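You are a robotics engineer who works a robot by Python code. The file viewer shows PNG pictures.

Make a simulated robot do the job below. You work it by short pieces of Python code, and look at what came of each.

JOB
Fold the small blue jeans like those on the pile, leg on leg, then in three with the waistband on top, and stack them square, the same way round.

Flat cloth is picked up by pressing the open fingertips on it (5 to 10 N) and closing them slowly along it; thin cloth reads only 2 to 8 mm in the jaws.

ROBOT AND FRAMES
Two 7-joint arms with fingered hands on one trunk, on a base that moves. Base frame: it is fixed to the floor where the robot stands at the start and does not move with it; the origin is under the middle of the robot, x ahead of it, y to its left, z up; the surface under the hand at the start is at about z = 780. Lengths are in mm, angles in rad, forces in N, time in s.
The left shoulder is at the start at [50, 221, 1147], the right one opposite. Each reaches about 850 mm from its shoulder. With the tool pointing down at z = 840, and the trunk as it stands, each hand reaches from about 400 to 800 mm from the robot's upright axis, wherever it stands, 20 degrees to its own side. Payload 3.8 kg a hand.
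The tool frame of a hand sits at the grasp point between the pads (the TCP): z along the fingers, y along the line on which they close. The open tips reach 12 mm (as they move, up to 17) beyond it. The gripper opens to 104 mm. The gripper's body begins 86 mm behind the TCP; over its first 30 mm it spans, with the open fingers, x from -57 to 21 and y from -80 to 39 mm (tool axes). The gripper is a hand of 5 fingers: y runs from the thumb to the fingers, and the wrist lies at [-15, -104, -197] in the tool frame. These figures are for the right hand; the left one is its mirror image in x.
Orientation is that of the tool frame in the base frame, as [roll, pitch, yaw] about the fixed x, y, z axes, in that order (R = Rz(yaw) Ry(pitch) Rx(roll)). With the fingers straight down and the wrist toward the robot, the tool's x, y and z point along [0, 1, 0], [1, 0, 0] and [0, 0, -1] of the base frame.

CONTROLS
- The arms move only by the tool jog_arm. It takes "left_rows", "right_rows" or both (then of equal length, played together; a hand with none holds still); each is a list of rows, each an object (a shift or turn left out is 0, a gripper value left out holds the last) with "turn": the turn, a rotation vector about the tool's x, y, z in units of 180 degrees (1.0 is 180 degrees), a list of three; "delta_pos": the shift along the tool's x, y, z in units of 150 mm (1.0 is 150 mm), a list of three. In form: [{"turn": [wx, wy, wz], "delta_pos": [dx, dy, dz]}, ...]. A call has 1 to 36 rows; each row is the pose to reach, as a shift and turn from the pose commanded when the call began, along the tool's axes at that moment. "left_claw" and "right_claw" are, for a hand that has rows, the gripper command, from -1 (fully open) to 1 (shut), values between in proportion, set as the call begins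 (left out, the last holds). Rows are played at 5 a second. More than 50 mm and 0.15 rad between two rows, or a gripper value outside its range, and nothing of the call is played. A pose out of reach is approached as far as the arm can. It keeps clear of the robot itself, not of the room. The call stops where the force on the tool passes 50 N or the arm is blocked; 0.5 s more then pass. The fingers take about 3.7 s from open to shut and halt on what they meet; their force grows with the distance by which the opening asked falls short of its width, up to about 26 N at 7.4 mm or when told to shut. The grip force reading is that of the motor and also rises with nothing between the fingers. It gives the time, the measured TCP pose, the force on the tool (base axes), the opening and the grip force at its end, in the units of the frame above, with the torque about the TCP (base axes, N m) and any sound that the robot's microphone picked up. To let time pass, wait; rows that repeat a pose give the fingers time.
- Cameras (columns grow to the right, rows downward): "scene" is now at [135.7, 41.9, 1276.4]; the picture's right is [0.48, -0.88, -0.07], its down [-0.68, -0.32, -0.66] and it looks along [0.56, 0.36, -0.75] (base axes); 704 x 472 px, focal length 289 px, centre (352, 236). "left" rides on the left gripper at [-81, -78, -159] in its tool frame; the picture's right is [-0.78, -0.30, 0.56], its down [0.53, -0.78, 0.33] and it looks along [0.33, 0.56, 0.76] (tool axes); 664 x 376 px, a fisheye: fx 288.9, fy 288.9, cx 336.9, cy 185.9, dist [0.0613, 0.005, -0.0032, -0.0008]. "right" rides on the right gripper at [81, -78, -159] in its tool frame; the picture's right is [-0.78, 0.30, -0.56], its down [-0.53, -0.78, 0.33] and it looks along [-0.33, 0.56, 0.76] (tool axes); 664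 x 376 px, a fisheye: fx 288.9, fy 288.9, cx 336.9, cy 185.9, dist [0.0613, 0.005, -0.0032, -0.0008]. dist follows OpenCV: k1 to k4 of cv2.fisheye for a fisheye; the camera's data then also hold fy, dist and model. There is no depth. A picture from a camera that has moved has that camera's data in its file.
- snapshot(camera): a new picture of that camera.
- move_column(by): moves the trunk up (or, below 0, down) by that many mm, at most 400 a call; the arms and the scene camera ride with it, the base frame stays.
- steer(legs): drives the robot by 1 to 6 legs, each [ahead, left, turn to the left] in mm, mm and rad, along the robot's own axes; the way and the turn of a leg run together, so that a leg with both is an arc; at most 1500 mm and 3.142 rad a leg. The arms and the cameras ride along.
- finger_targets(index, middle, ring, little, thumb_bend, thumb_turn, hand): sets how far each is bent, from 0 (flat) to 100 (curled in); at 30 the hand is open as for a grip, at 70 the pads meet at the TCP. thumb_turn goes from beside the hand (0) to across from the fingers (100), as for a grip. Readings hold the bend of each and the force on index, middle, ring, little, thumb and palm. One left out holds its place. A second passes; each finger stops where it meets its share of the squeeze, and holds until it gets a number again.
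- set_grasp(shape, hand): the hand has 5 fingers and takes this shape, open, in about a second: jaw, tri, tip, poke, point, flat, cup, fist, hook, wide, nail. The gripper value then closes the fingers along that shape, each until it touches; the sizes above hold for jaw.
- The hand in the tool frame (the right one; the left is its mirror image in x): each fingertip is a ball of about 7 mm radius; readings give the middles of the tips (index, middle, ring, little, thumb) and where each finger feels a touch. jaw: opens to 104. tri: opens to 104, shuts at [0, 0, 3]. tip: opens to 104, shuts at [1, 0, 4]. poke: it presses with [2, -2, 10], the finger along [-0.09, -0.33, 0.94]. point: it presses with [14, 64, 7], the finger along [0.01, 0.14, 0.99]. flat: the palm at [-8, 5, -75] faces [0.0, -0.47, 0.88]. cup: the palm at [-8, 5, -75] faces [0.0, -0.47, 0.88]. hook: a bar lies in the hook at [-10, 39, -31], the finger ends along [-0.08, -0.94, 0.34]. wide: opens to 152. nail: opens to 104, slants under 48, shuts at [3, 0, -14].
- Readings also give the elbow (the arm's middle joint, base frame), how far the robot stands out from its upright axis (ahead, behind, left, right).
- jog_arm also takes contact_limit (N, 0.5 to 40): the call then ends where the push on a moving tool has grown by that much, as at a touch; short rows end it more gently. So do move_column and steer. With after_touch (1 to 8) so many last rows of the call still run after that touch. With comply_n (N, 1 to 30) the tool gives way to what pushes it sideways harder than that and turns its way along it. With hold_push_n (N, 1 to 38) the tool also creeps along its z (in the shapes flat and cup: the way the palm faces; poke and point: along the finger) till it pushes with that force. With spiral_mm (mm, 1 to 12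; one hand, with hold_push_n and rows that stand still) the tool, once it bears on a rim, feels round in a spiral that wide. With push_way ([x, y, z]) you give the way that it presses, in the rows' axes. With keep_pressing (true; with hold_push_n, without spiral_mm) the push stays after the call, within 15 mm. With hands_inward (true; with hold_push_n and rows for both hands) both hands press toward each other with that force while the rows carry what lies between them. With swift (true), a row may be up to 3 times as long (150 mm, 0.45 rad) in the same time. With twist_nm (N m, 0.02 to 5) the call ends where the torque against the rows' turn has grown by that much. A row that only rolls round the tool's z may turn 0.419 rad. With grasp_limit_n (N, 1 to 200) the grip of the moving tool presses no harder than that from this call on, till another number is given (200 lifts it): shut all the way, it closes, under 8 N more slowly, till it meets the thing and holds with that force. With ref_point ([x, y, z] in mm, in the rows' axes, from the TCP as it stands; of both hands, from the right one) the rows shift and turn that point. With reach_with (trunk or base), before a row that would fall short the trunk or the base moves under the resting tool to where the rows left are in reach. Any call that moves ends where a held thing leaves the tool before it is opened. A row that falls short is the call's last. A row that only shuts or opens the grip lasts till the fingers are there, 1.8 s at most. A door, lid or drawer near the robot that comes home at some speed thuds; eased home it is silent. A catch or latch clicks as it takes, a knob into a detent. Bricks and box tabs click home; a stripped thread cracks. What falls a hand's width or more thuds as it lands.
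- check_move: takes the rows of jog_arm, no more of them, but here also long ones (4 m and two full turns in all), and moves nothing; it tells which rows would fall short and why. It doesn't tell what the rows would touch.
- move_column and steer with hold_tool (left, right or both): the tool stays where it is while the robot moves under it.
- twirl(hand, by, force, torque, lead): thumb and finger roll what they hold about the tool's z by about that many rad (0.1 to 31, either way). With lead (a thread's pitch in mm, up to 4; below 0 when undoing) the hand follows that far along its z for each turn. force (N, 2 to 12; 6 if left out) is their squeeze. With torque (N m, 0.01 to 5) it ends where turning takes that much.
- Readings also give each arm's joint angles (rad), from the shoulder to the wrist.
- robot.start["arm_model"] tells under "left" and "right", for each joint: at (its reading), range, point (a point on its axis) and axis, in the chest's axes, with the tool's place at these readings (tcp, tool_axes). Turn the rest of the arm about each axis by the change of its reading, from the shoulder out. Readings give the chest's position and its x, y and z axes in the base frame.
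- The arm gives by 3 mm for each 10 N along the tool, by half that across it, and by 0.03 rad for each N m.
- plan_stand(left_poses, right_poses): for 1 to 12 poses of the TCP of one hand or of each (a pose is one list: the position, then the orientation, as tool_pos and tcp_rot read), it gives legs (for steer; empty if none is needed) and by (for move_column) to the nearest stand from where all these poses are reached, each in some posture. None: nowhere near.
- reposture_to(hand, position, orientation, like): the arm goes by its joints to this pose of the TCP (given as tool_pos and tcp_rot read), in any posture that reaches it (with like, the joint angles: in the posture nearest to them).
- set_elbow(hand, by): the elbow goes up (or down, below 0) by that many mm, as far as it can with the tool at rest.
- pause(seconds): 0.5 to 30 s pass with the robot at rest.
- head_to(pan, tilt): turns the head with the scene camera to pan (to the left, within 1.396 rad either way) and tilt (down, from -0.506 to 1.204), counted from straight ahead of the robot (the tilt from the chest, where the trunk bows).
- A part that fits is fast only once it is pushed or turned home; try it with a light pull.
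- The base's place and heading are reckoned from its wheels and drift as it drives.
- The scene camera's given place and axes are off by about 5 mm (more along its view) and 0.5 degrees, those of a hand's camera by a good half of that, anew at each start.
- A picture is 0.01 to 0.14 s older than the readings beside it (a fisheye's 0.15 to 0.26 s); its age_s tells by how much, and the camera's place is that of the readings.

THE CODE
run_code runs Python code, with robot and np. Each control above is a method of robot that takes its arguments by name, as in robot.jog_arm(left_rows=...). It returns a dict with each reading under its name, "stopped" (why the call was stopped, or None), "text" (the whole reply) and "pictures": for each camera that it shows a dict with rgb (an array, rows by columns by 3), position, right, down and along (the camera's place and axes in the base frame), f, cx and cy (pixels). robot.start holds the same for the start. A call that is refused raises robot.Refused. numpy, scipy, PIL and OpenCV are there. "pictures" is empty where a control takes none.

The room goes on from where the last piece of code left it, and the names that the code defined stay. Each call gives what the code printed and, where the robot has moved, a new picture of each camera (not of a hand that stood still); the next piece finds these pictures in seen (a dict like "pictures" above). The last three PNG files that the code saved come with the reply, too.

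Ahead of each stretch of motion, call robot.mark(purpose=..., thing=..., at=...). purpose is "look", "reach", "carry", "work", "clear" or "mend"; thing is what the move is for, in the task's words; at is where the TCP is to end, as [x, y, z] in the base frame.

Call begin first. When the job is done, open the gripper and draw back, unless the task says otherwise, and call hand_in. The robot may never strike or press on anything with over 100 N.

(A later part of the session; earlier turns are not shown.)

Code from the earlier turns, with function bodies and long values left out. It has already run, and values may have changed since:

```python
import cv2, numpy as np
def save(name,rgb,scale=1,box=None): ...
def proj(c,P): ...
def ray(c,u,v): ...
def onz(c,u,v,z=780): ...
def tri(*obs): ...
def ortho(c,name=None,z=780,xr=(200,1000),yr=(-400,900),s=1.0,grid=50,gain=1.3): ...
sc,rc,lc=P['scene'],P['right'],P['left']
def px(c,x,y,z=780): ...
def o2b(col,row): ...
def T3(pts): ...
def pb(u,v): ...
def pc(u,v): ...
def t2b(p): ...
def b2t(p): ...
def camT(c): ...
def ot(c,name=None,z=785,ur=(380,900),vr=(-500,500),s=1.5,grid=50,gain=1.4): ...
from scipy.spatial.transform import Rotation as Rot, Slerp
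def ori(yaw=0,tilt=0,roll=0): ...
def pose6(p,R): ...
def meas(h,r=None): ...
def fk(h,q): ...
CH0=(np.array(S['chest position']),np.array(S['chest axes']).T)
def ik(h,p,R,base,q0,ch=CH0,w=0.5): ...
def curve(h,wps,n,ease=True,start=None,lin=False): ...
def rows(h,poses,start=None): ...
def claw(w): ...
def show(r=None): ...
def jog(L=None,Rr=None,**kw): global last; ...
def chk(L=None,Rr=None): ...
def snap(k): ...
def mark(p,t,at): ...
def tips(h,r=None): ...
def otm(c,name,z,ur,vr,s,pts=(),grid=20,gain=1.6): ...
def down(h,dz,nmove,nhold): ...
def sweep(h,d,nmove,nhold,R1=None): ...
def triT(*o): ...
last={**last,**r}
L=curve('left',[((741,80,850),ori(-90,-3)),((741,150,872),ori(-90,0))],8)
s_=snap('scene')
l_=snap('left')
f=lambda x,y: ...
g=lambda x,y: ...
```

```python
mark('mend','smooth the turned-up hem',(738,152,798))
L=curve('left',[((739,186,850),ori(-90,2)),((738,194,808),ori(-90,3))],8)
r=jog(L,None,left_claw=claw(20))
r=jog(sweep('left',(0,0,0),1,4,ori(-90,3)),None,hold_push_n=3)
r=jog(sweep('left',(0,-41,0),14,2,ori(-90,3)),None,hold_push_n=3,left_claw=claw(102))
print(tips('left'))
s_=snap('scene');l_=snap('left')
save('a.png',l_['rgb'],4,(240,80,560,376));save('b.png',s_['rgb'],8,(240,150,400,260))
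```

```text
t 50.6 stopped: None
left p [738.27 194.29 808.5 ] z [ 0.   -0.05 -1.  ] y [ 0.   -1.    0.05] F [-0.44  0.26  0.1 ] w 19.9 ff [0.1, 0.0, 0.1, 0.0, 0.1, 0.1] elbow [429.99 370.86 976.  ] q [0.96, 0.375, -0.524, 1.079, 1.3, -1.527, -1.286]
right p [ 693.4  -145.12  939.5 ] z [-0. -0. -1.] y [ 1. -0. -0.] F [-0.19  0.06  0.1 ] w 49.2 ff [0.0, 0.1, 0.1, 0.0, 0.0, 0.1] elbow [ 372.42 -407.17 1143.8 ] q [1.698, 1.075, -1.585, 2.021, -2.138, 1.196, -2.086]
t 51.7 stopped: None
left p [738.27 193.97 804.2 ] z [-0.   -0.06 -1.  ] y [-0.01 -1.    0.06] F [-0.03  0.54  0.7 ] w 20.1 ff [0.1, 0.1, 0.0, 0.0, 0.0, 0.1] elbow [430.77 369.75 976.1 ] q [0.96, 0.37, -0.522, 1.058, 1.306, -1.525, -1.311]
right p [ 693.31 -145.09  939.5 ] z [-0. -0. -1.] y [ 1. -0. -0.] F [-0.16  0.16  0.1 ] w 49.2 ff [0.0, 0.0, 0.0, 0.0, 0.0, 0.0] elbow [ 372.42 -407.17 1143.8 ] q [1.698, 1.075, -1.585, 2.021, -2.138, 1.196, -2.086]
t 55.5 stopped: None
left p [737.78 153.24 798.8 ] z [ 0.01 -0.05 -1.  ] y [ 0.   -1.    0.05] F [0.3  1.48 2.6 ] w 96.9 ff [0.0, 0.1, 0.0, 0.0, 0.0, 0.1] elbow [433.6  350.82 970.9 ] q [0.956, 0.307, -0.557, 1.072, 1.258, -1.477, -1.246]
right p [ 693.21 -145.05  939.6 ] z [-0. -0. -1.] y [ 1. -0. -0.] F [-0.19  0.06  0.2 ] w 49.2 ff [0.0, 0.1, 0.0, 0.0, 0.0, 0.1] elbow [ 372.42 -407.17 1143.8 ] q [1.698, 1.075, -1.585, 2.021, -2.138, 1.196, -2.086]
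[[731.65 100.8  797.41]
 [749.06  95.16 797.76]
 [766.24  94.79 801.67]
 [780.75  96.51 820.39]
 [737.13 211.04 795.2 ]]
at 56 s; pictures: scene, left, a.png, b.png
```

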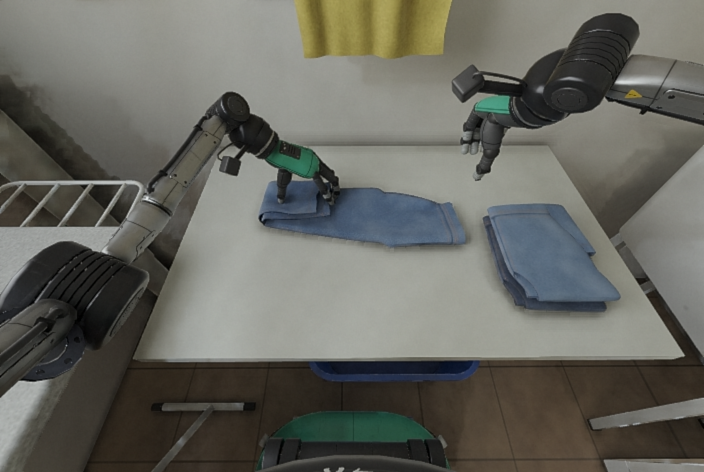

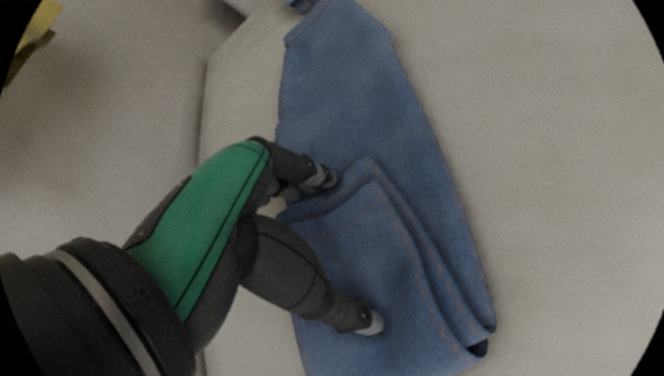

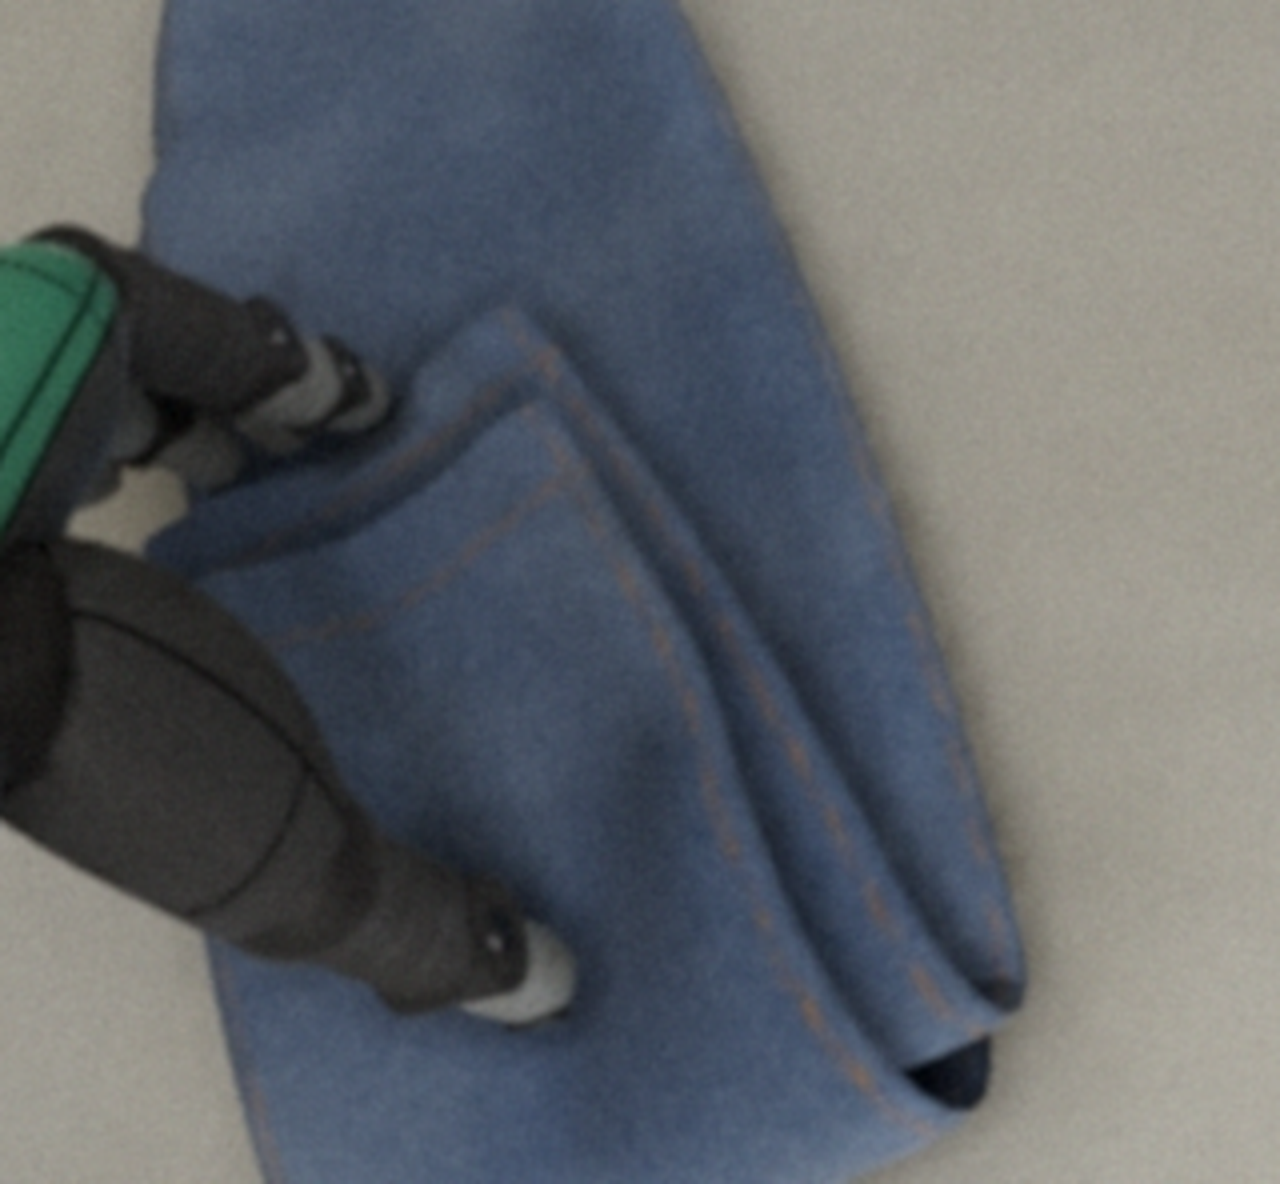

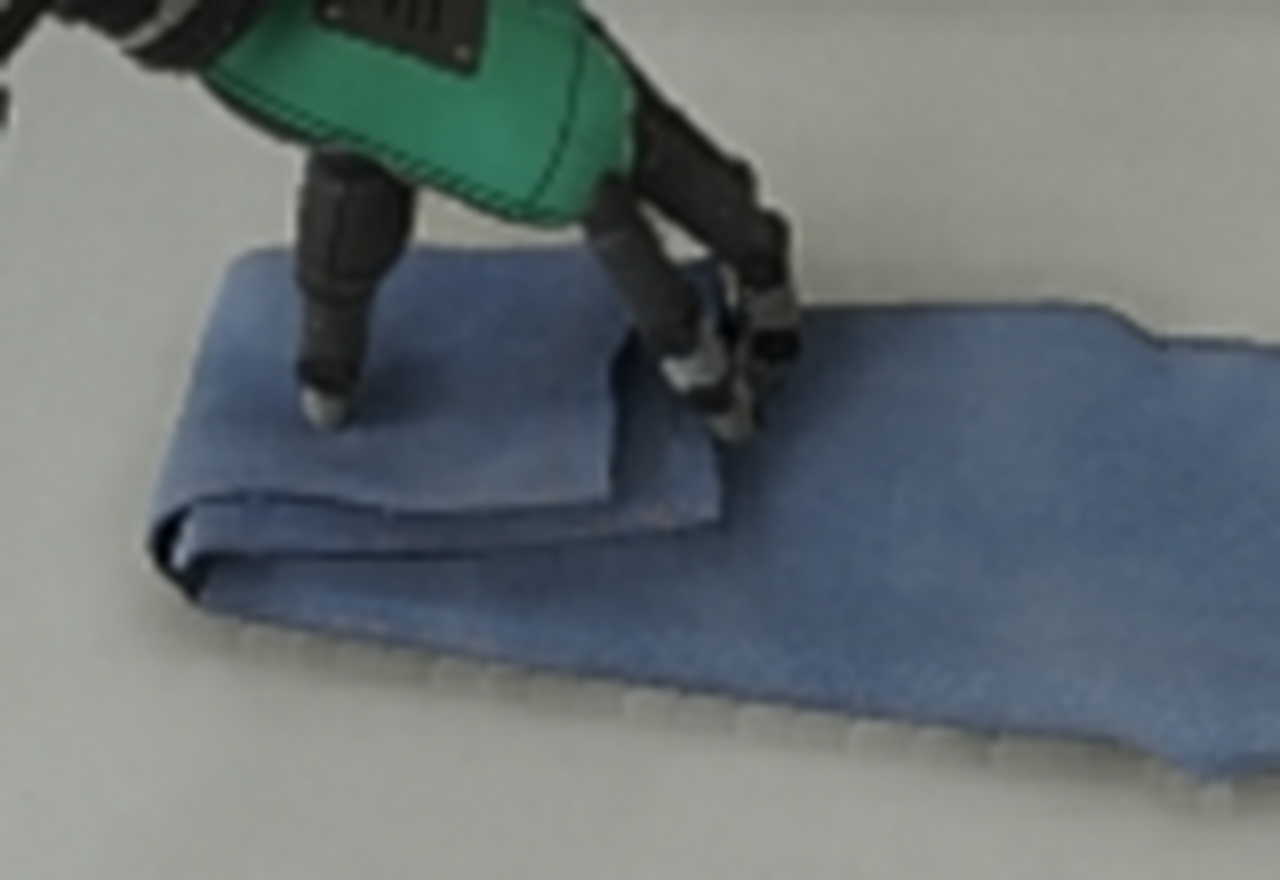

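```python
mark('clear','hems of the jeans',(640,440,990))
L=curve('left',[((738,156,850),ori(-90,2)),((700,330,960),ori(-72,0)),((640,440,990),ori(-60,0))],16)
chk(L)
r=jog(L,None)
s_=snap('scene');r_=snap('right');l_=snap('left')
ot(s_,'a.png',z=790,ur=(560,840),vr=(-300,340),s=2.4,grid=20)
ot(r_,'b.png',z=790,ur=(560,840),vr=(-300,340),s=2.4,grid=20)
base=(158.7,55.9,-0.007)
qR=np.array(last['right_joint angles'])
qT,e,el=ik('right',(680,-145,920),ori(90,3),base,np.array([1.4,0.95,-1.35,1.6,1.9,-1.2,-1.1]));print(qT,e,el)
Rb=Rot.from_euler('z',base[2]).as_matrix();cp=Rb@CH0[0]+[base[0],base[1],0];cR=Rb@CH0[1]
for t in np.linspace(0,1,11):
    a,B,pts=fk('right',qR+(qT-qR)*t);print(round(t,1),cR@a+cp,(cR@B)[:,2],'cam',cR@(a+B@[81,-78,-159])+cp)
```

```text
every row is in reach
left fingertips at the last pose, as now bent (base frame): [[500.0, 584.0, 984.0], [515.0, 594.0, 984.0], [527.0, 606.0, 988.0], [535.0, 619.0, 1007.0], [420.0, 662.0, 986.0]]
t 59.1 stopped: None
left p [640.03 440.75 988.  ] z [ 0.   -0.01 -1.  ] y [ 0.49 -0.87  0.01] F [-0.23 -0.66  0.3 ] w 101.5 ff [0.1, 0.1, 0.0, 0.0, 0.1, 0.0] elbow [ 319.36  517.58 1016.  ] q [0.656, 0.955, 0.063, 1.614, 1.525, -1.765, -0.82]
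right p [ 693.06 -144.9   939.7 ] z [-0. -0. -1.] y [ 1. -0. -0.] F [-0.19  0.06  0.2 ] w 49.2 ff [0.0, 0.1, 0.0, 0.1, 0.0, 0.0] elbow [ 372.42 -407.17 1143.8 ] q [1.698, 1.075, -1.585, 2.021, -2.138, 1.196, -2.086]
[ 1.43  0.96 -1.28  1.48  2.04 -1.3  -1.15] 0.000527793622590056 [ 392.3  -388.86 1102.41]
0.0 [ 691.82 -148.22  939.62] [-0. -0. -1.] cam [ 614.8   -66.4  1098.68]
0.1 [667.58 -61.   953.  ] [-0.19  0.48 -0.86] cam [ 628.95  -66.8  1143.79]
0.2 [ 667.03    2.54 1014.61] [-0.24  0.85 -0.46] cam [ 660.44  -94.05 1183.6 ]
0.3 [ 701.04   21.   1095.54] [-0.09  0.99  0.05] cam [ 699.79 -143.68 1199.49]
0.4 [ 762.44  -10.97 1158.08] [0.23 0.86 0.46] cam [ 732.28 -201.84 1182.3 ]
0.5 [ 829.25  -78.92 1172.59] [0.6  0.5  0.62] cam [ 744.78 -250.75 1136.99]
0.6 [ 874.7  -154.09 1130.95] [0.89 0.08 0.45] cam [ 731.82 -276.58 1080.87]
0.7 [ 879.21 -206.04 1050.49] [ 0.97 -0.24  0.02] cam [ 697.97 -275.83 1036.02]
0.8 [ 838.56 -216.73  966.33] [ 0.8  -0.34 -0.49] cam [ 655.57 -257.02 1019.41]
0.9 [ 764.84 -188.95  915.45] [ 0.44 -0.21 -0.87] cam [ 619.07 -236.6  1035.5 ]
1.0 [ 680.03 -144.99  919.98] [-0.    0.05 -1.  ] cam [ 599.03 -231.21 1074.69]
at 59 s; pictures: scene, left, a.png, b.png
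```

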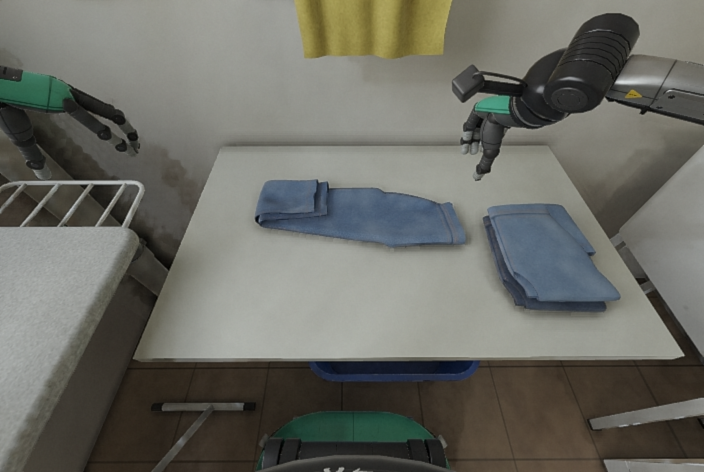

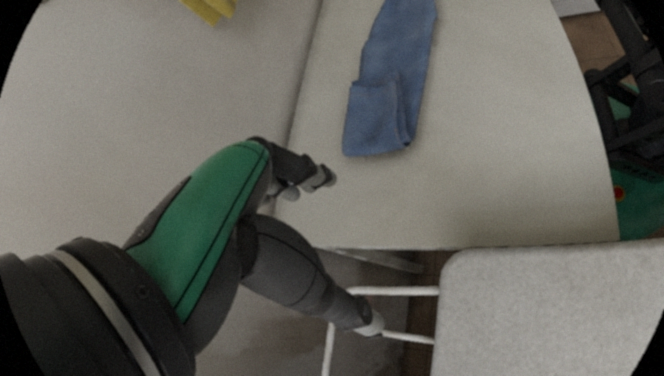

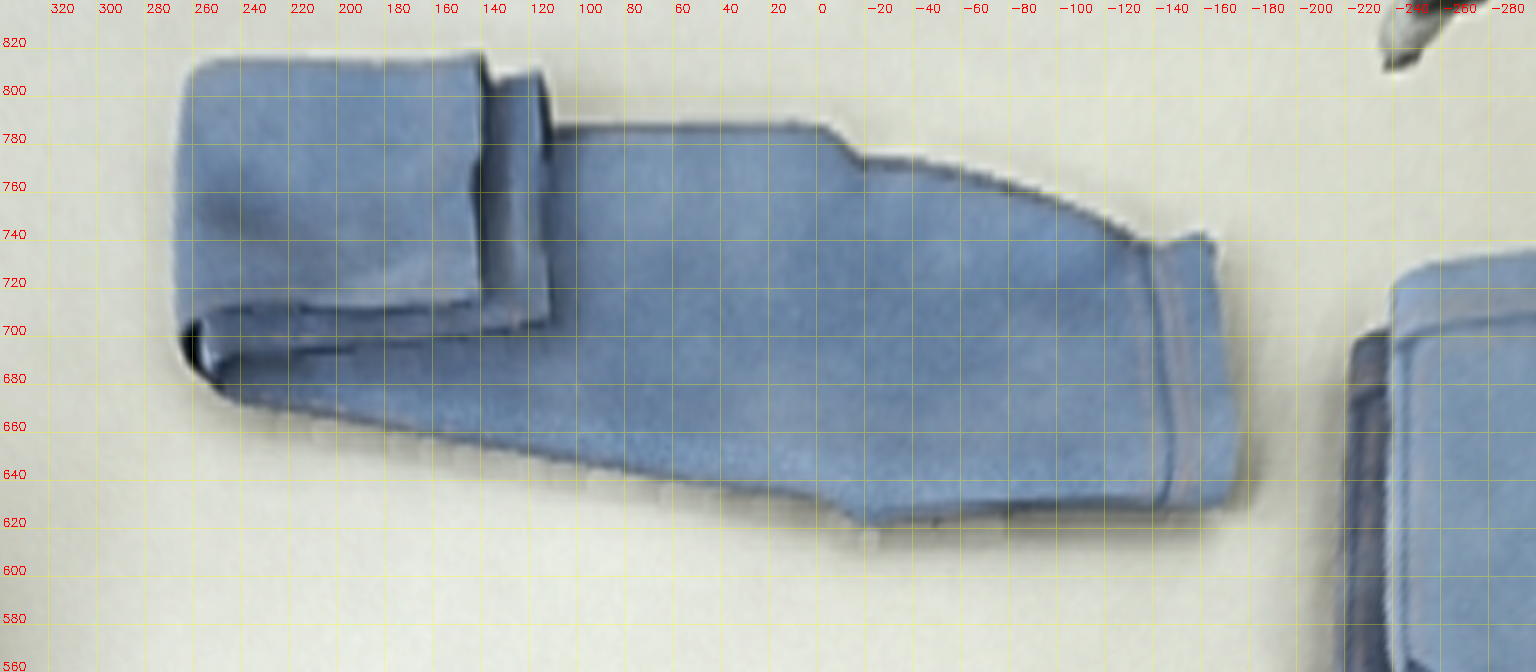

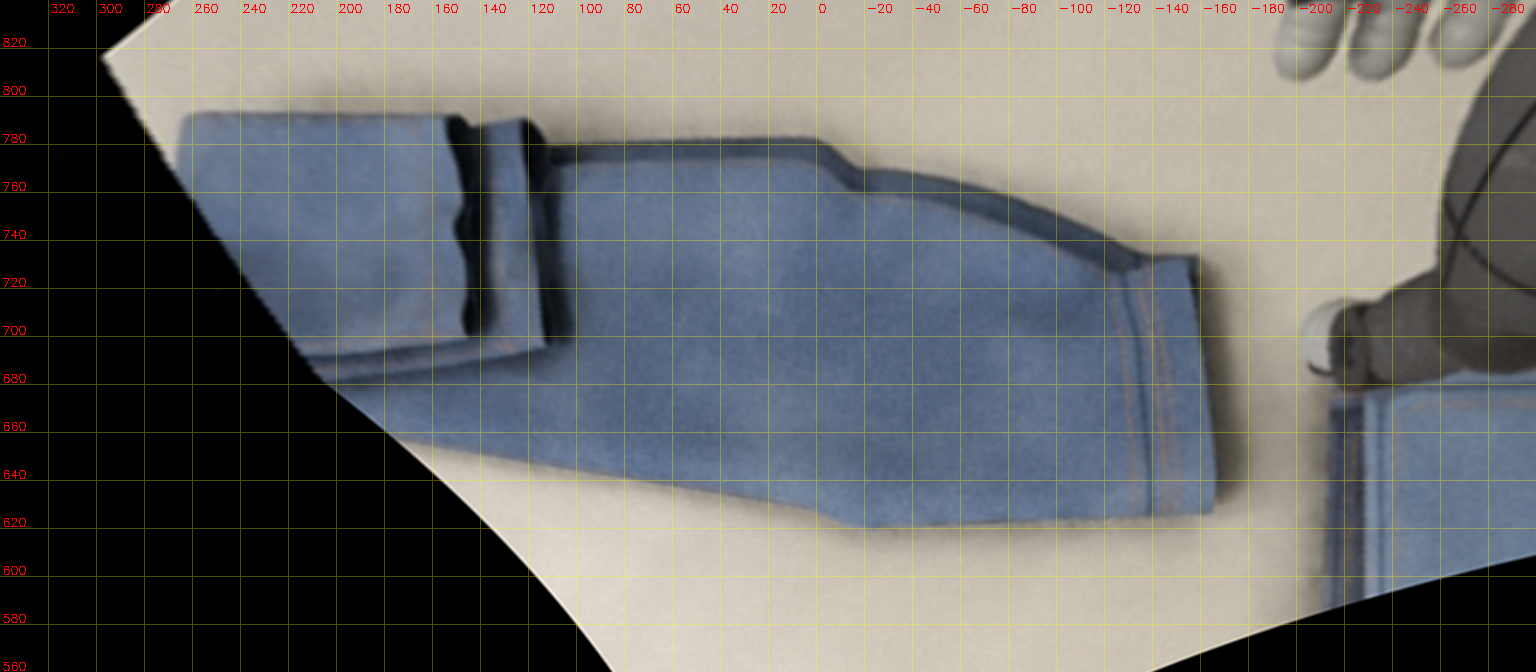

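```python
print('towel BL',triT((s_,304,57),(sc,350,67)))
print('towel BR',triT((s_,443,54),(sc,461,63)))
print('wall',b2t(onz(s_,352,146,779)))
for tgt in [(680,-145,920),(600,-160,930),(540,-170,940)]:
  qT,e,el=ik('right',tgt,ori(90,3),base,np.array([1.4,0.95,-1.35,1.6,1.9,-1.2,-1.1]));print(qT,e,el)
  ps=np.array([cR@fk('right',qR+(qT-qR)*t)[0]+cp for t in np.linspace(0,1,21)])
  print(ps[[6,8,10,12,14,16]])
print(robot.check_move(right_rows=rows('right',[((680,-145,900),ori(45,3)),((680,-145,900),ori(90,3))]))['text'])
```

```text
towel BL (array([ 878.49,  143.26, 1032.78]), array([0.1, 0.1]))
towel BR (array([ 853.27, -103.12, 1046.76]), array([0.7, 0.7]))
wall [957.91  54.96 779.  ]
[ 1.43  0.96 -1.28  1.48  2.04 -1.3  -1.15] 0.000527793622590056 [ 392.3  -388.86 1102.41]
[[ 701.04   21.   1095.54]
 [ 762.44  -10.97 1158.08]
 [ 829.25  -78.92 1172.59]
 [ 874.7  -154.09 1130.95]
 [ 879.21 -206.04 1050.49]
 [ 838.56 -216.73  966.33]]
[ 1.4   1.23 -1.28  1.84  2.08 -1.22 -1.09] 0.0006914811341338963 [ 325.93 -432.23 1117.54]
[[ 666.13   16.32 1090.43]
 [ 717.85  -12.96 1152.13]
 [ 777.41  -76.24 1167.6 ]
 [ 817.89 -147.27 1129.19]
 [ 818.6  -198.62 1053.48]
 [ 773.64 -213.84  973.76]]
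[ 1.41  1.44 -1.3   2.07  2.12 -1.18 -1.07] 0.0012702354063547222 [ 271.23 -451.6  1135.12]
[[ 644.82    9.96 1089.19]
 [ 690.04  -19.06 1150.94]
 [ 743.77  -80.92 1167.29]
 [ 779.1  -150.46 1130.88]
 [ 775.06 -201.54 1057.96]
 [ 725.23 -218.37  981.  ]]
right hand would fall short: row 1, 2 (row 1: joint 7 at its end (1 is at the shoulder); short by 7.0 mm and 0.14 rad; another posture of the arm reaches the last pose; with reach_with the robot looks for a place from which the rows are in reach)
right fingertips at the last pose, as now bent (base frame): [[674.0, 110.0, 897.0], [690.0, 116.0, 897.0], [705.0, 121.0, 901.0], [719.0, 127.0, 913.0], [701.0, 51.0, 895.0]]
at 59 s; pictures: scene
```

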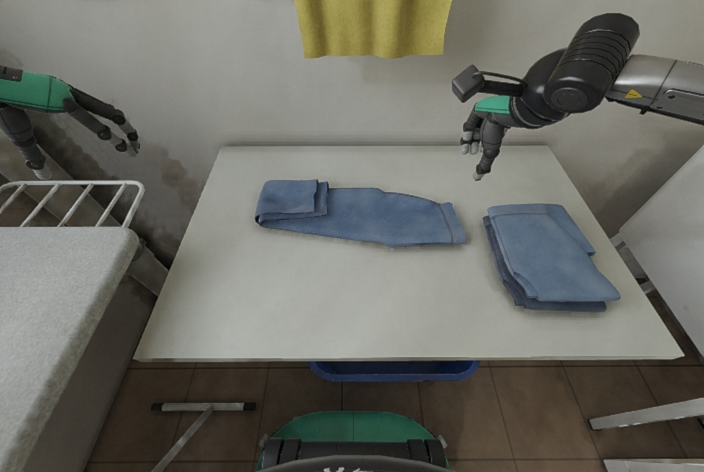

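```python
mark('reach','waistband of the jeans',(680,-140,870))
r=jog(None,curve('right',[((610,-175,945),ori(25,0))],6))
tgt=(620,-150,925)
qT,e,el=ik('right',tgt,ori(90,3),base,np.array([1.4,1.1,-1.35,1.7,1.9,-1.2,-1.1]))
p6=pose6(tgt,ori(90,3))
try:
    r=robot.reposture_to(hand='right',position=[float(x) for x in p6[:3]],orientation=[float(x) for x in p6[3:]],like=[float(x) for x in qT]);last={**last,**r};show()
except robot.Refused as ex: print('refused',ex)
```

```text
t 60.8 stopped: None
left p [640.35 440.43 987.7 ] z [-0.   -0.01 -1.  ] y [ 0.49 -0.87  0.01] F [-0.38  0.13 -0.3 ] w 101.5 ff [0.1, 0.1, 0.0, 0.0, 0.0, 0.1] elbow [ 320.43  517.32 1016.  ] q [0.66, 0.953, 0.059, 1.613, 1.524, -1.766, -0.82]
right p [ 609.95 -175.06  944.9 ] z [ 0. -0. -1.] y [0.91 0.43 0.  ] F [ 0.16  0.16 -0.5 ] w 49.2 ff [0.1, 0.0, 0.1, 0.0, 0.0, 0.0] elbow [ 273.38 -449.65 1145.  ] q [1.677, 1.443, -1.55, 2.257, -1.852, 0.967, -2.688]
t 66.3 stopped: None
left p [641.04 440.3  987.7 ] z [-0.   -0.01 -1.  ] y [ 0.5  -0.86  0.01] F [-0.25  0.19 -0.1 ] w 101.5 ff [0.0, 0.0, 0.1, 0.0, 0.0, 0.1] elbow [ 319.2   517.42 1017.1 ] q [0.654, 0.953, 0.059, 1.616, 1.52, -1.761, -0.813]
right p [ 620.16 -149.49  924.9 ] z [ 0.    0.05 -1.  ] y [-0.    1.    0.05] F [0.03 0.09 0.  ] w 49.2 ff [0.1, 0.0, 0.0, 0.1, 0.0, 0.0] elbow [ 344.63 -419.87 1108.1 ] q [1.36, 1.155, -1.232, 1.77, 2.037, -1.243, -1.08]
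at 66 s; pictures: scene, right
```

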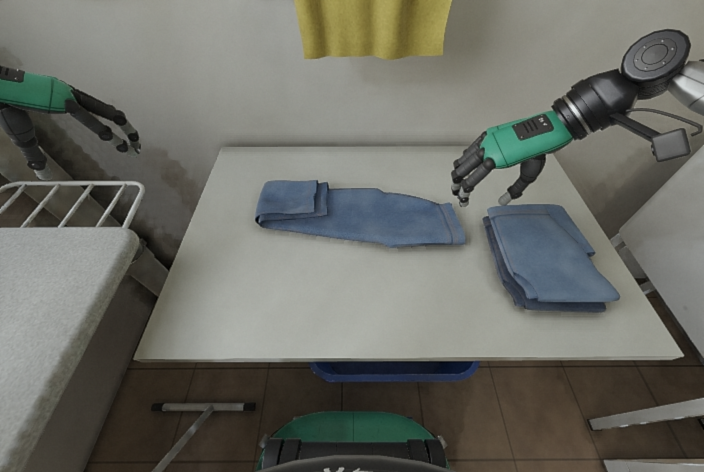

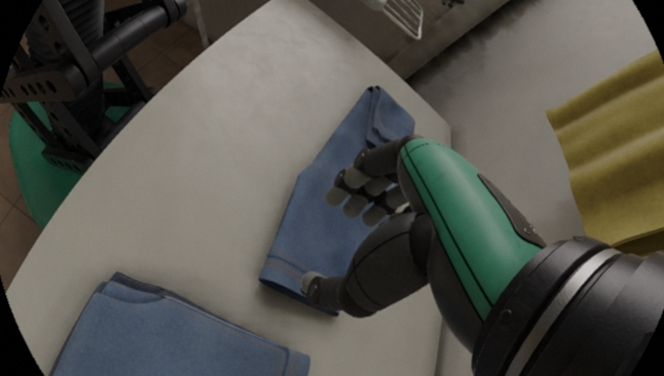

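```python
mark('reach','waistband of the jeans',(677,-142,830))
Rr=curve('right',[((668,-142,870),ori(92,3)),((677,-142,830),ori(92,3))],7)
r=jog(None,Rr)
r_=snap('right');s_=snap('scene')
otm(r_,'a.png',782,(580,800),(-260,-20),4.5,tips('right'))
save('b.png',r_['rgb'],4,(200,130,480,376))
```

```text
t 68.1 stopped: None
left p [641.04 440.3  987.7 ] z [-0.   -0.01 -1.  ] y [ 0.5  -0.86  0.01] F [-0.03  0.22  0.1 ] w 101.5 ff [0.1, 0.0, 0.1, 0.0, 0.1, 0.0] elbow [ 319.2   517.42 1017.1 ] q [0.654, 0.953, 0.061, 1.616, 1.52, -1.761, -0.813]
right p [ 676.69 -142.37  829.7 ] z [-0.01  0.05 -1.  ] y [-0.03  1.    0.05] F [0.03 0.09 0.4 ] w 49.2 ff [0.0, 0.1, 0.0, 0.1, 0.0, 0.0] elbow [ 392.28 -376.86 1065.  ] q [1.246, 0.906, -1.262, 1.403, 1.976, -1.213, -1.295]
at 68 s; pictures: scene, right, a.png, b.png
```

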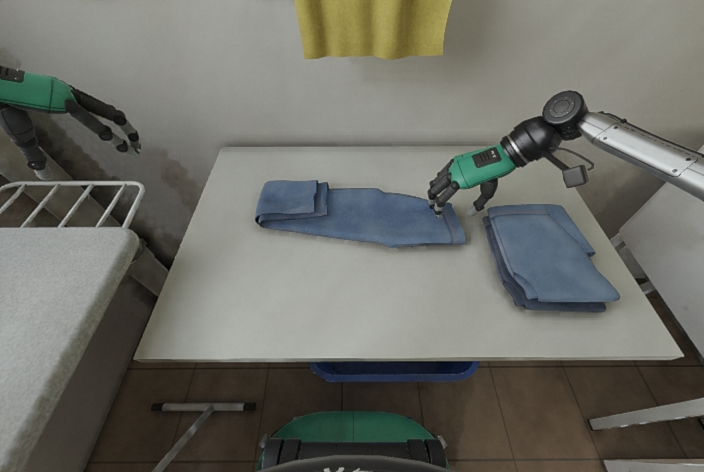

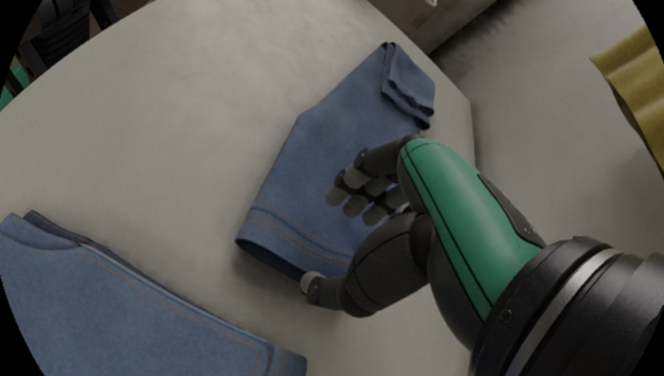

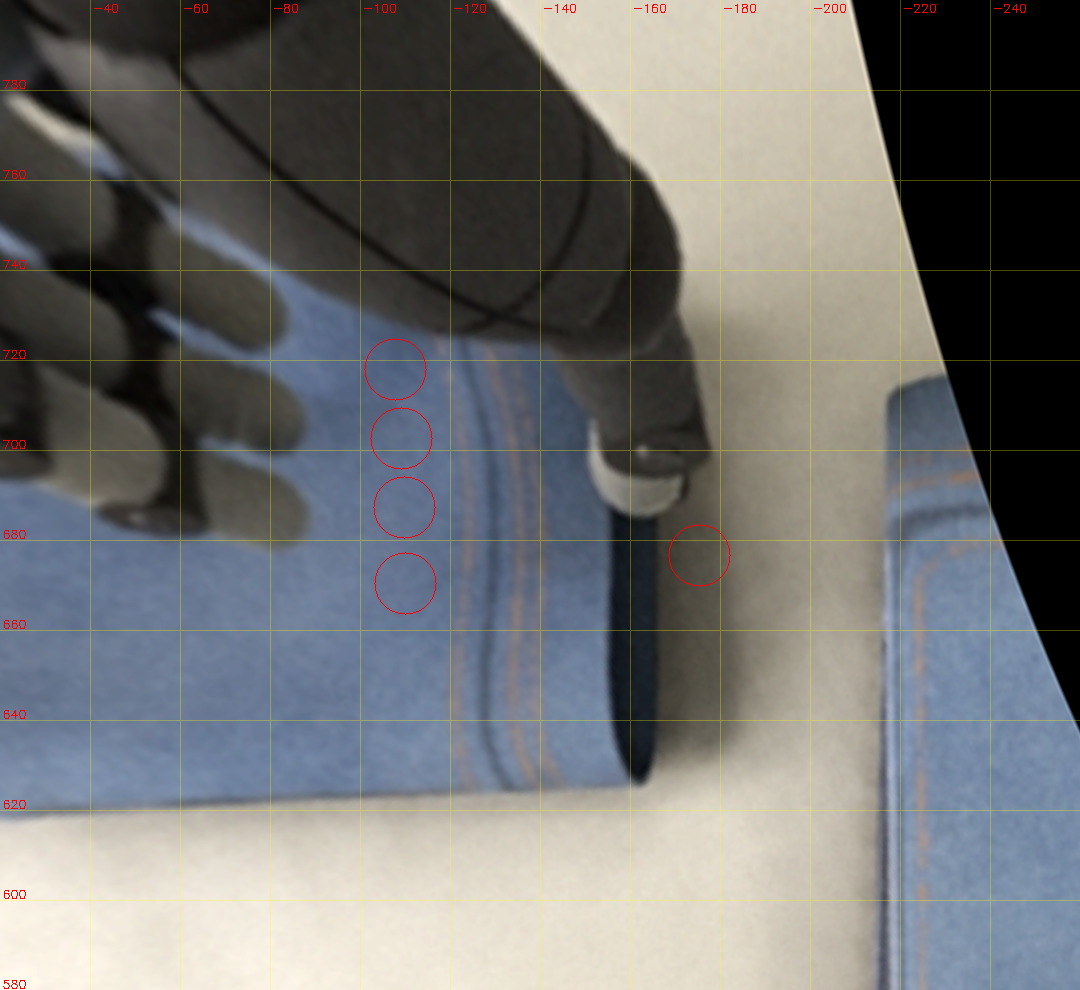

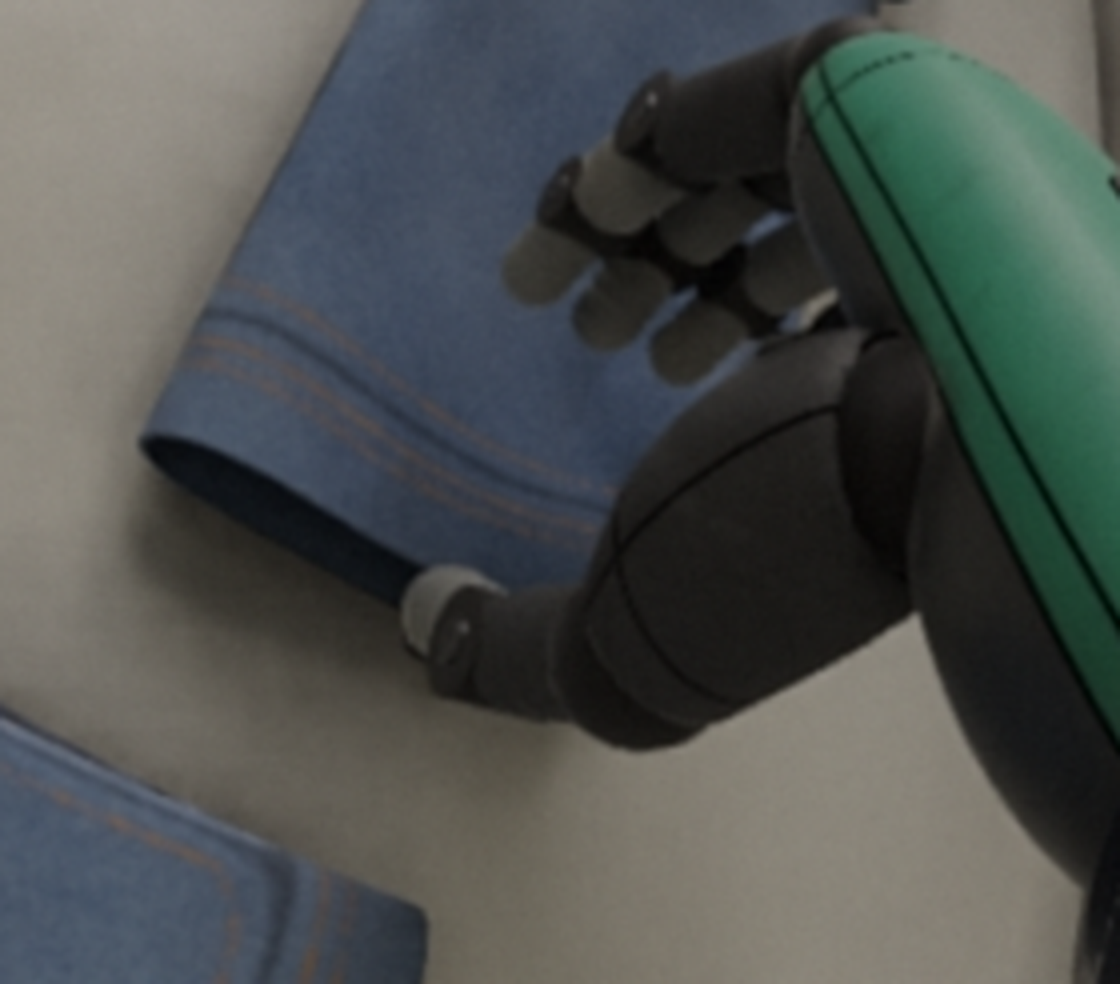

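```python
mark('reach','waistband of the jeans',(677,-143,791))
r=jog(None,sweep('right',(0,-2,-16),3,9,ori(92,3.5)),hold_push_n=7)
print(b2t(r['right_torque']));print(tips('right'))
save('a.png',snap('right')['rgb'],4,(200,130,480,376))
```

```text
t 70.7 stopped: None
left p [640.16 440.49 988.  ] z [-0.   -0.01 -1.  ] y [ 0.5  -0.86  0.01] F [-0.06  0.13  0.1 ] w 101.5 ff [0.1, 0.0, 0.1, 0.1, 0.1, 0.1] elbow [ 319.2   517.42 1017.1 ] q [0.654, 0.953, 0.059, 1.614, 1.518, -1.761, -0.813]
right p [ 676.34 -142.47  790.  ] z [ 0.    0.06 -1.  ] y [-0.04  1.    0.06] F [-0.89 -1.07  6.9 ] w 49.4 ff [0.0, 0.0, 0.1, 0.0, 2.9, 0.0] elbow [ 391.57 -369.32 1048.  ] q [1.173, 0.869, -1.257, 1.337, 1.969, -1.169, -1.384]
[-0.02 -0.03  0.02]
[[ 669.68 -110.29  787.78]
 [ 686.68 -109.96  787.78]
 [ 701.83 -109.18  792.31]
 [ 717.   -107.71  805.  ]
 [ 676.59 -175.53  784.92]]
at 71 s; pictures: scene, right, a.png
```

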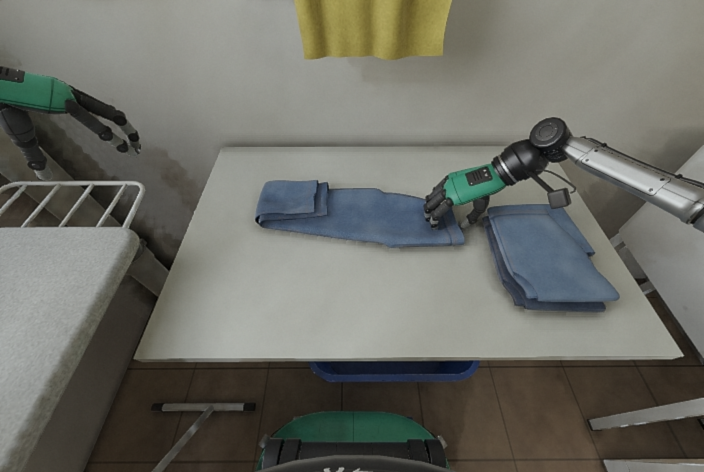

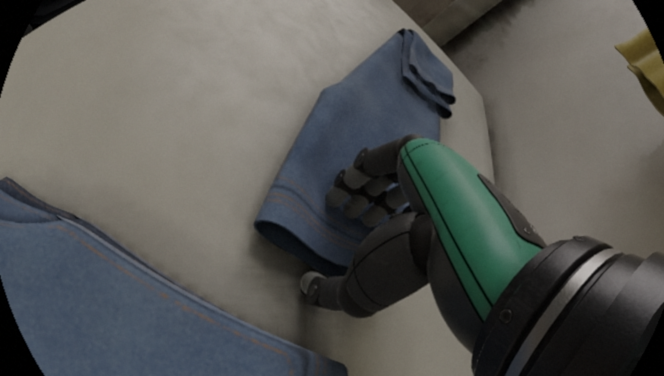

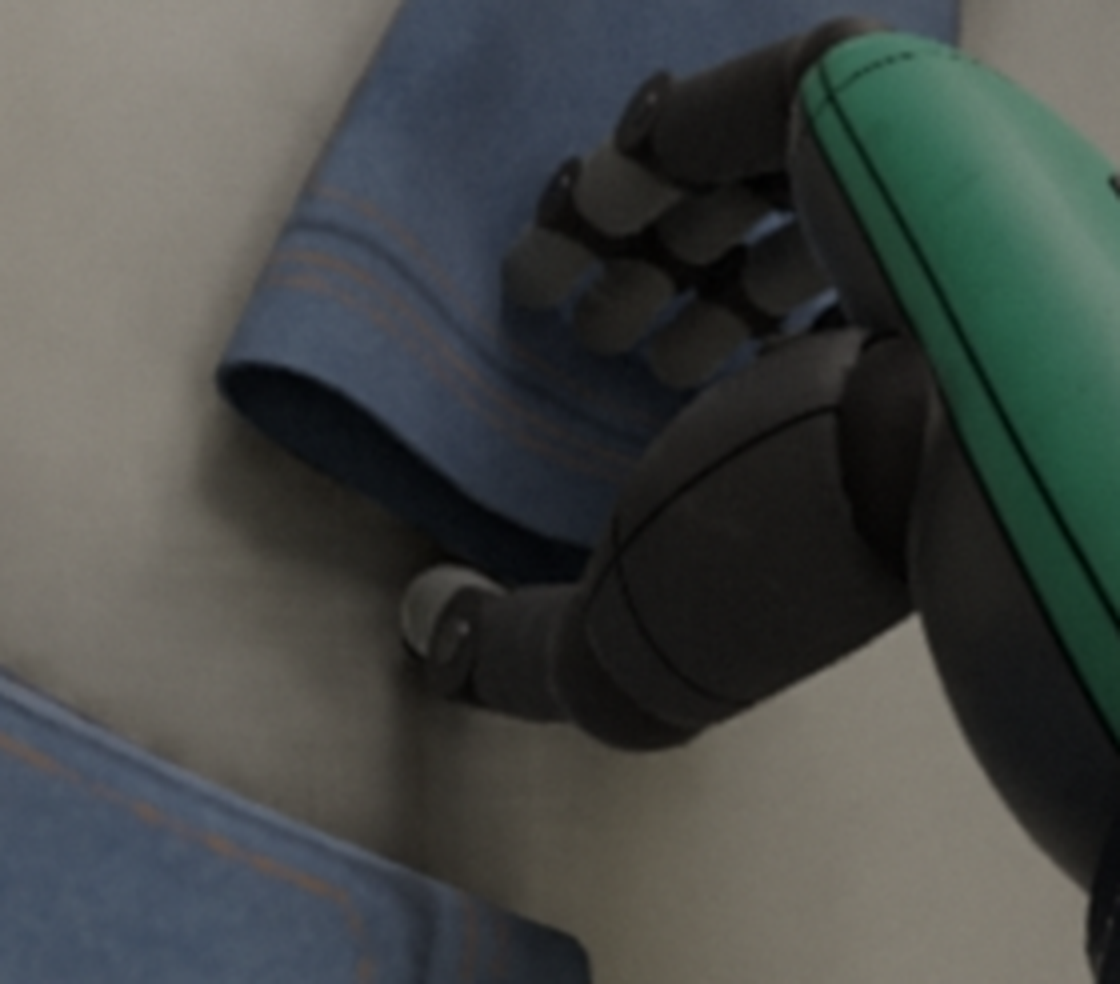

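```python
mark('work','pinch the waistband',(676,-122,791))
p,R=meas('right')
Rr=[(p+np.array([-0.5,21,0])*min(1,(i+1)/9),ori(92,3.5+2*min(1,(i+1)/7))) for i in range(13)]
r=jog(None,Rr,right_claw=1,hold_push_n=7)
print(b2t(r['right_torque']));print(tips('right'))
save('a.png',snap('right')['rgb'],4,(200,130,480,376));save('b.png',snap('scene')['rgb'],7,(370,150,550,270))
```

```text
t 73.8 stopped: None
left p [640.06 440.84 988.1 ] z [-0.   -0.01 -1.  ] y [ 0.5  -0.86  0.01] F [-0.41 -0.28  0.2 ] w 101.5 ff [0.0, 0.0, 0.0, 0.0, 0.0, 0.0] elbow [ 319.2   517.42 1017.1 ] q [0.654, 0.953, 0.059, 1.614, 1.52, -1.761, -0.813]
right p [ 676.19 -120.33  792.1 ] z [-0.01  0.1  -1.  ] y [-0.04  0.99  0.1 ] F [-0.59  1.68  7.6 ] w 0.0 ff [0.0, 0.0, 0.1, 0.0, 0.0, 0.0] elbow [ 397.12 -362.66 1042.9 ] q [1.164, 0.836, -1.244, 1.335, 1.981, -1.161, -1.367]
[-0.02  0.03  0.  ]
[[ 670.02 -118.69  788.38]
 [ 686.89 -117.59  788.79]
 [ 704.56 -118.99  792.37]
 [ 718.73 -117.3   804.11]
 [ 678.18 -133.4   788.8 ]]
at 74 s; pictures: scene, right, a.png, b.png
```

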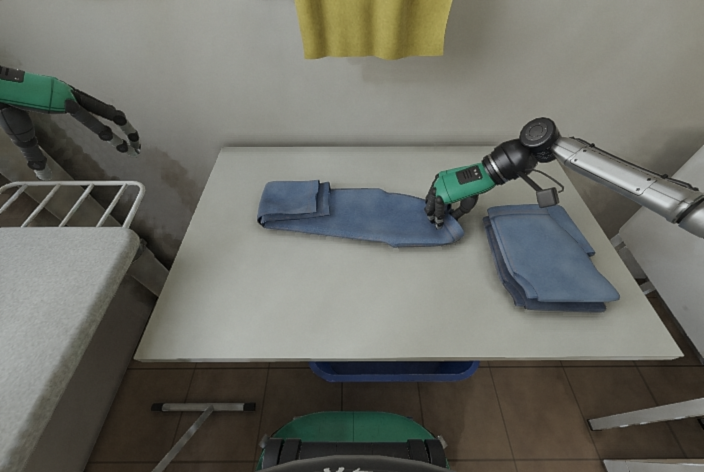

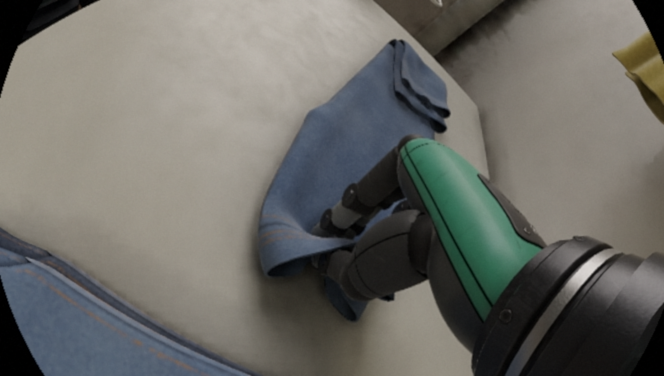

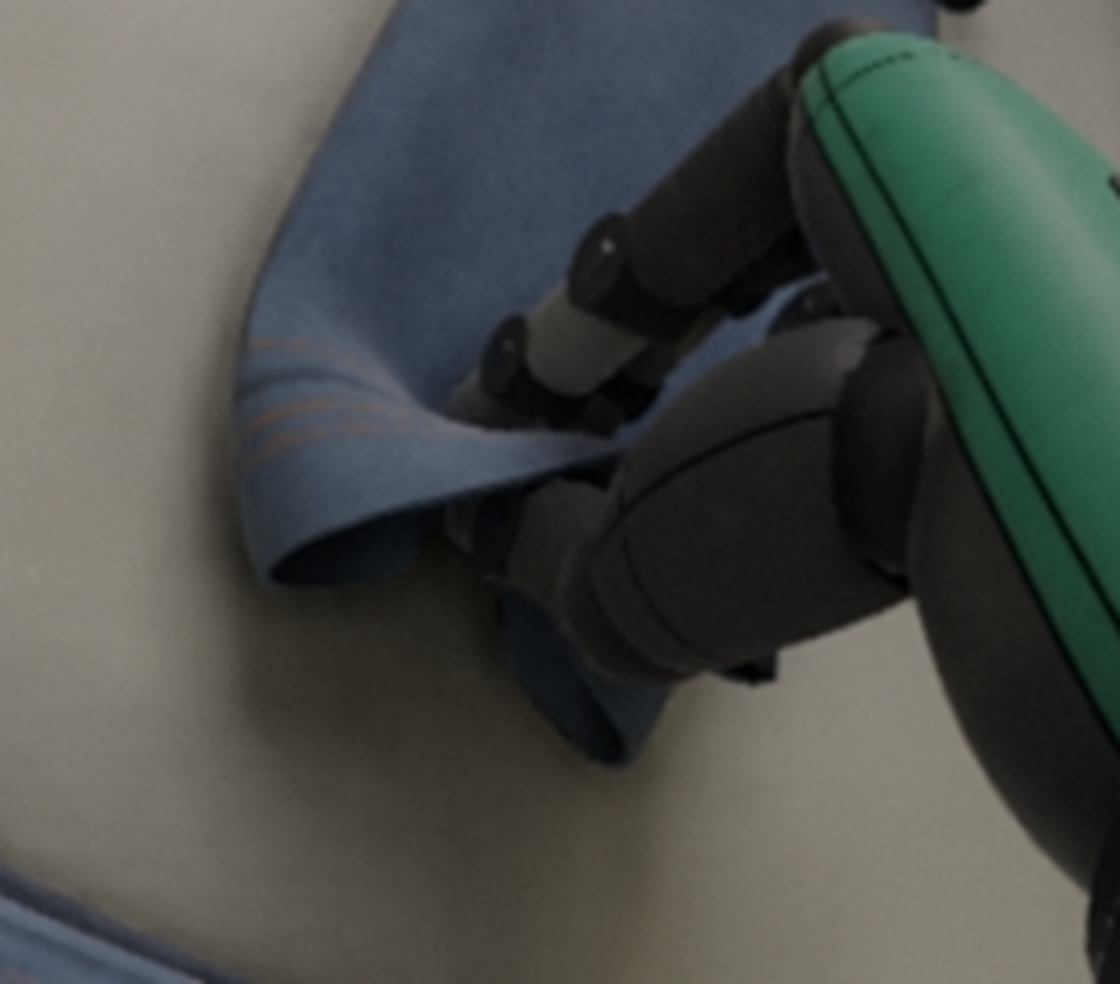

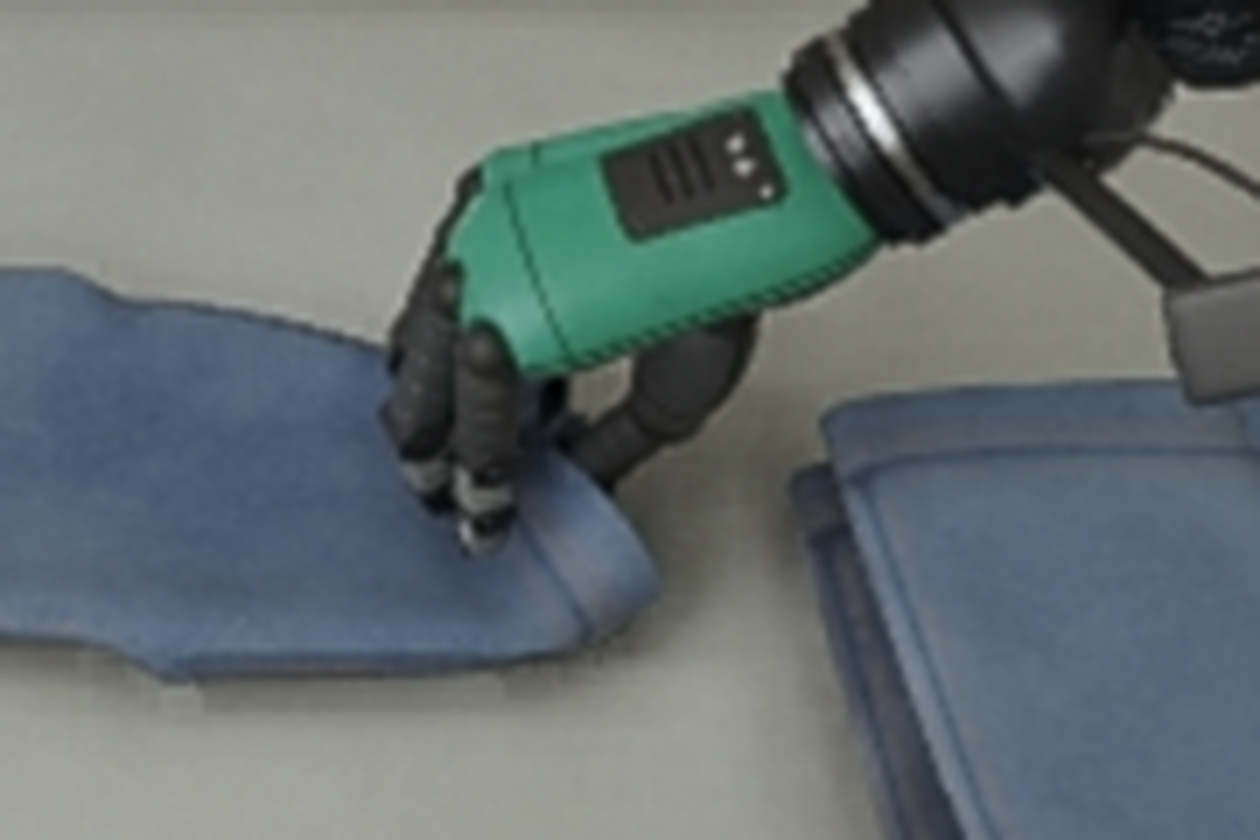

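```python
mark('work','fold the waistband over on top',(677,-55,902))
Rr=curve('right',[((677,-112,830),ori(92,2)),((677,-55,902),ori(91,-6))],9)
chk(None,Rr+[((678,40,940),ori(90,-14)),((678,140,915),ori(89,-22)),((678,210,835),ori(88,-30)),((690,290,832),ori(90,-3))])
r=jog(None,Rr)
s_=snap('scene')
save('a.png',snap('right')['rgb'],3,(160,40,520,376));save('b.png',s_['rgb'],5,(230,100,530,270))
ot(s_,'c.png',z=790,ur=(560,840),vr=(-300,340),s=2.4,grid=20)
```

```text
right hand would fall short: row 12, 13 (row 12: joint 2 at its end (1 is at the shoulder); short by 7.0 mm and 0.017 rad; the last pose is in reach with the trunk moved by -150.0 mm; with reach_with the robot looks for a place from which the rows are in reach)
right fingertips at the last pose, as now bent (base frame): [[553.0, 494.0, 823.0], [566.0, 499.0, 823.0], [586.0, 505.0, 827.0], [599.0, 512.0, 839.0], [565.0, 482.0, 825.0]]
t 76.4 stopped: None
left p [641.04 440.61 987.8 ] z [-0.   -0.01 -1.  ] y [ 0.5  -0.86  0.01] F [-0.28  0.1   0.1 ] w 101.5 ff [0.1, 0.1, 0.1, 0.0, 0.1, 0.1] elbow [ 319.52  517.73 1016.  ] q [0.658, 0.955, 0.061, 1.616, 1.52, -1.763, -0.812]
right p [676.34 -56.13 897.6 ] z [-0.   -0.11 -0.99] y [-0.01  0.99 -0.11] F [ 0.19  0.25 -0.6 ] w 0.0 ff [0.0, 0.0, 0.1, 0.1, 0.0, 0.0] elbow [ 433.9  -341.61 1090.1 ] q [1.431, 0.747, -1.304, 1.539, 1.772, -1.279, -0.876]
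at 76 s; pictures: scene, right, a.png, b.png, c.png
```

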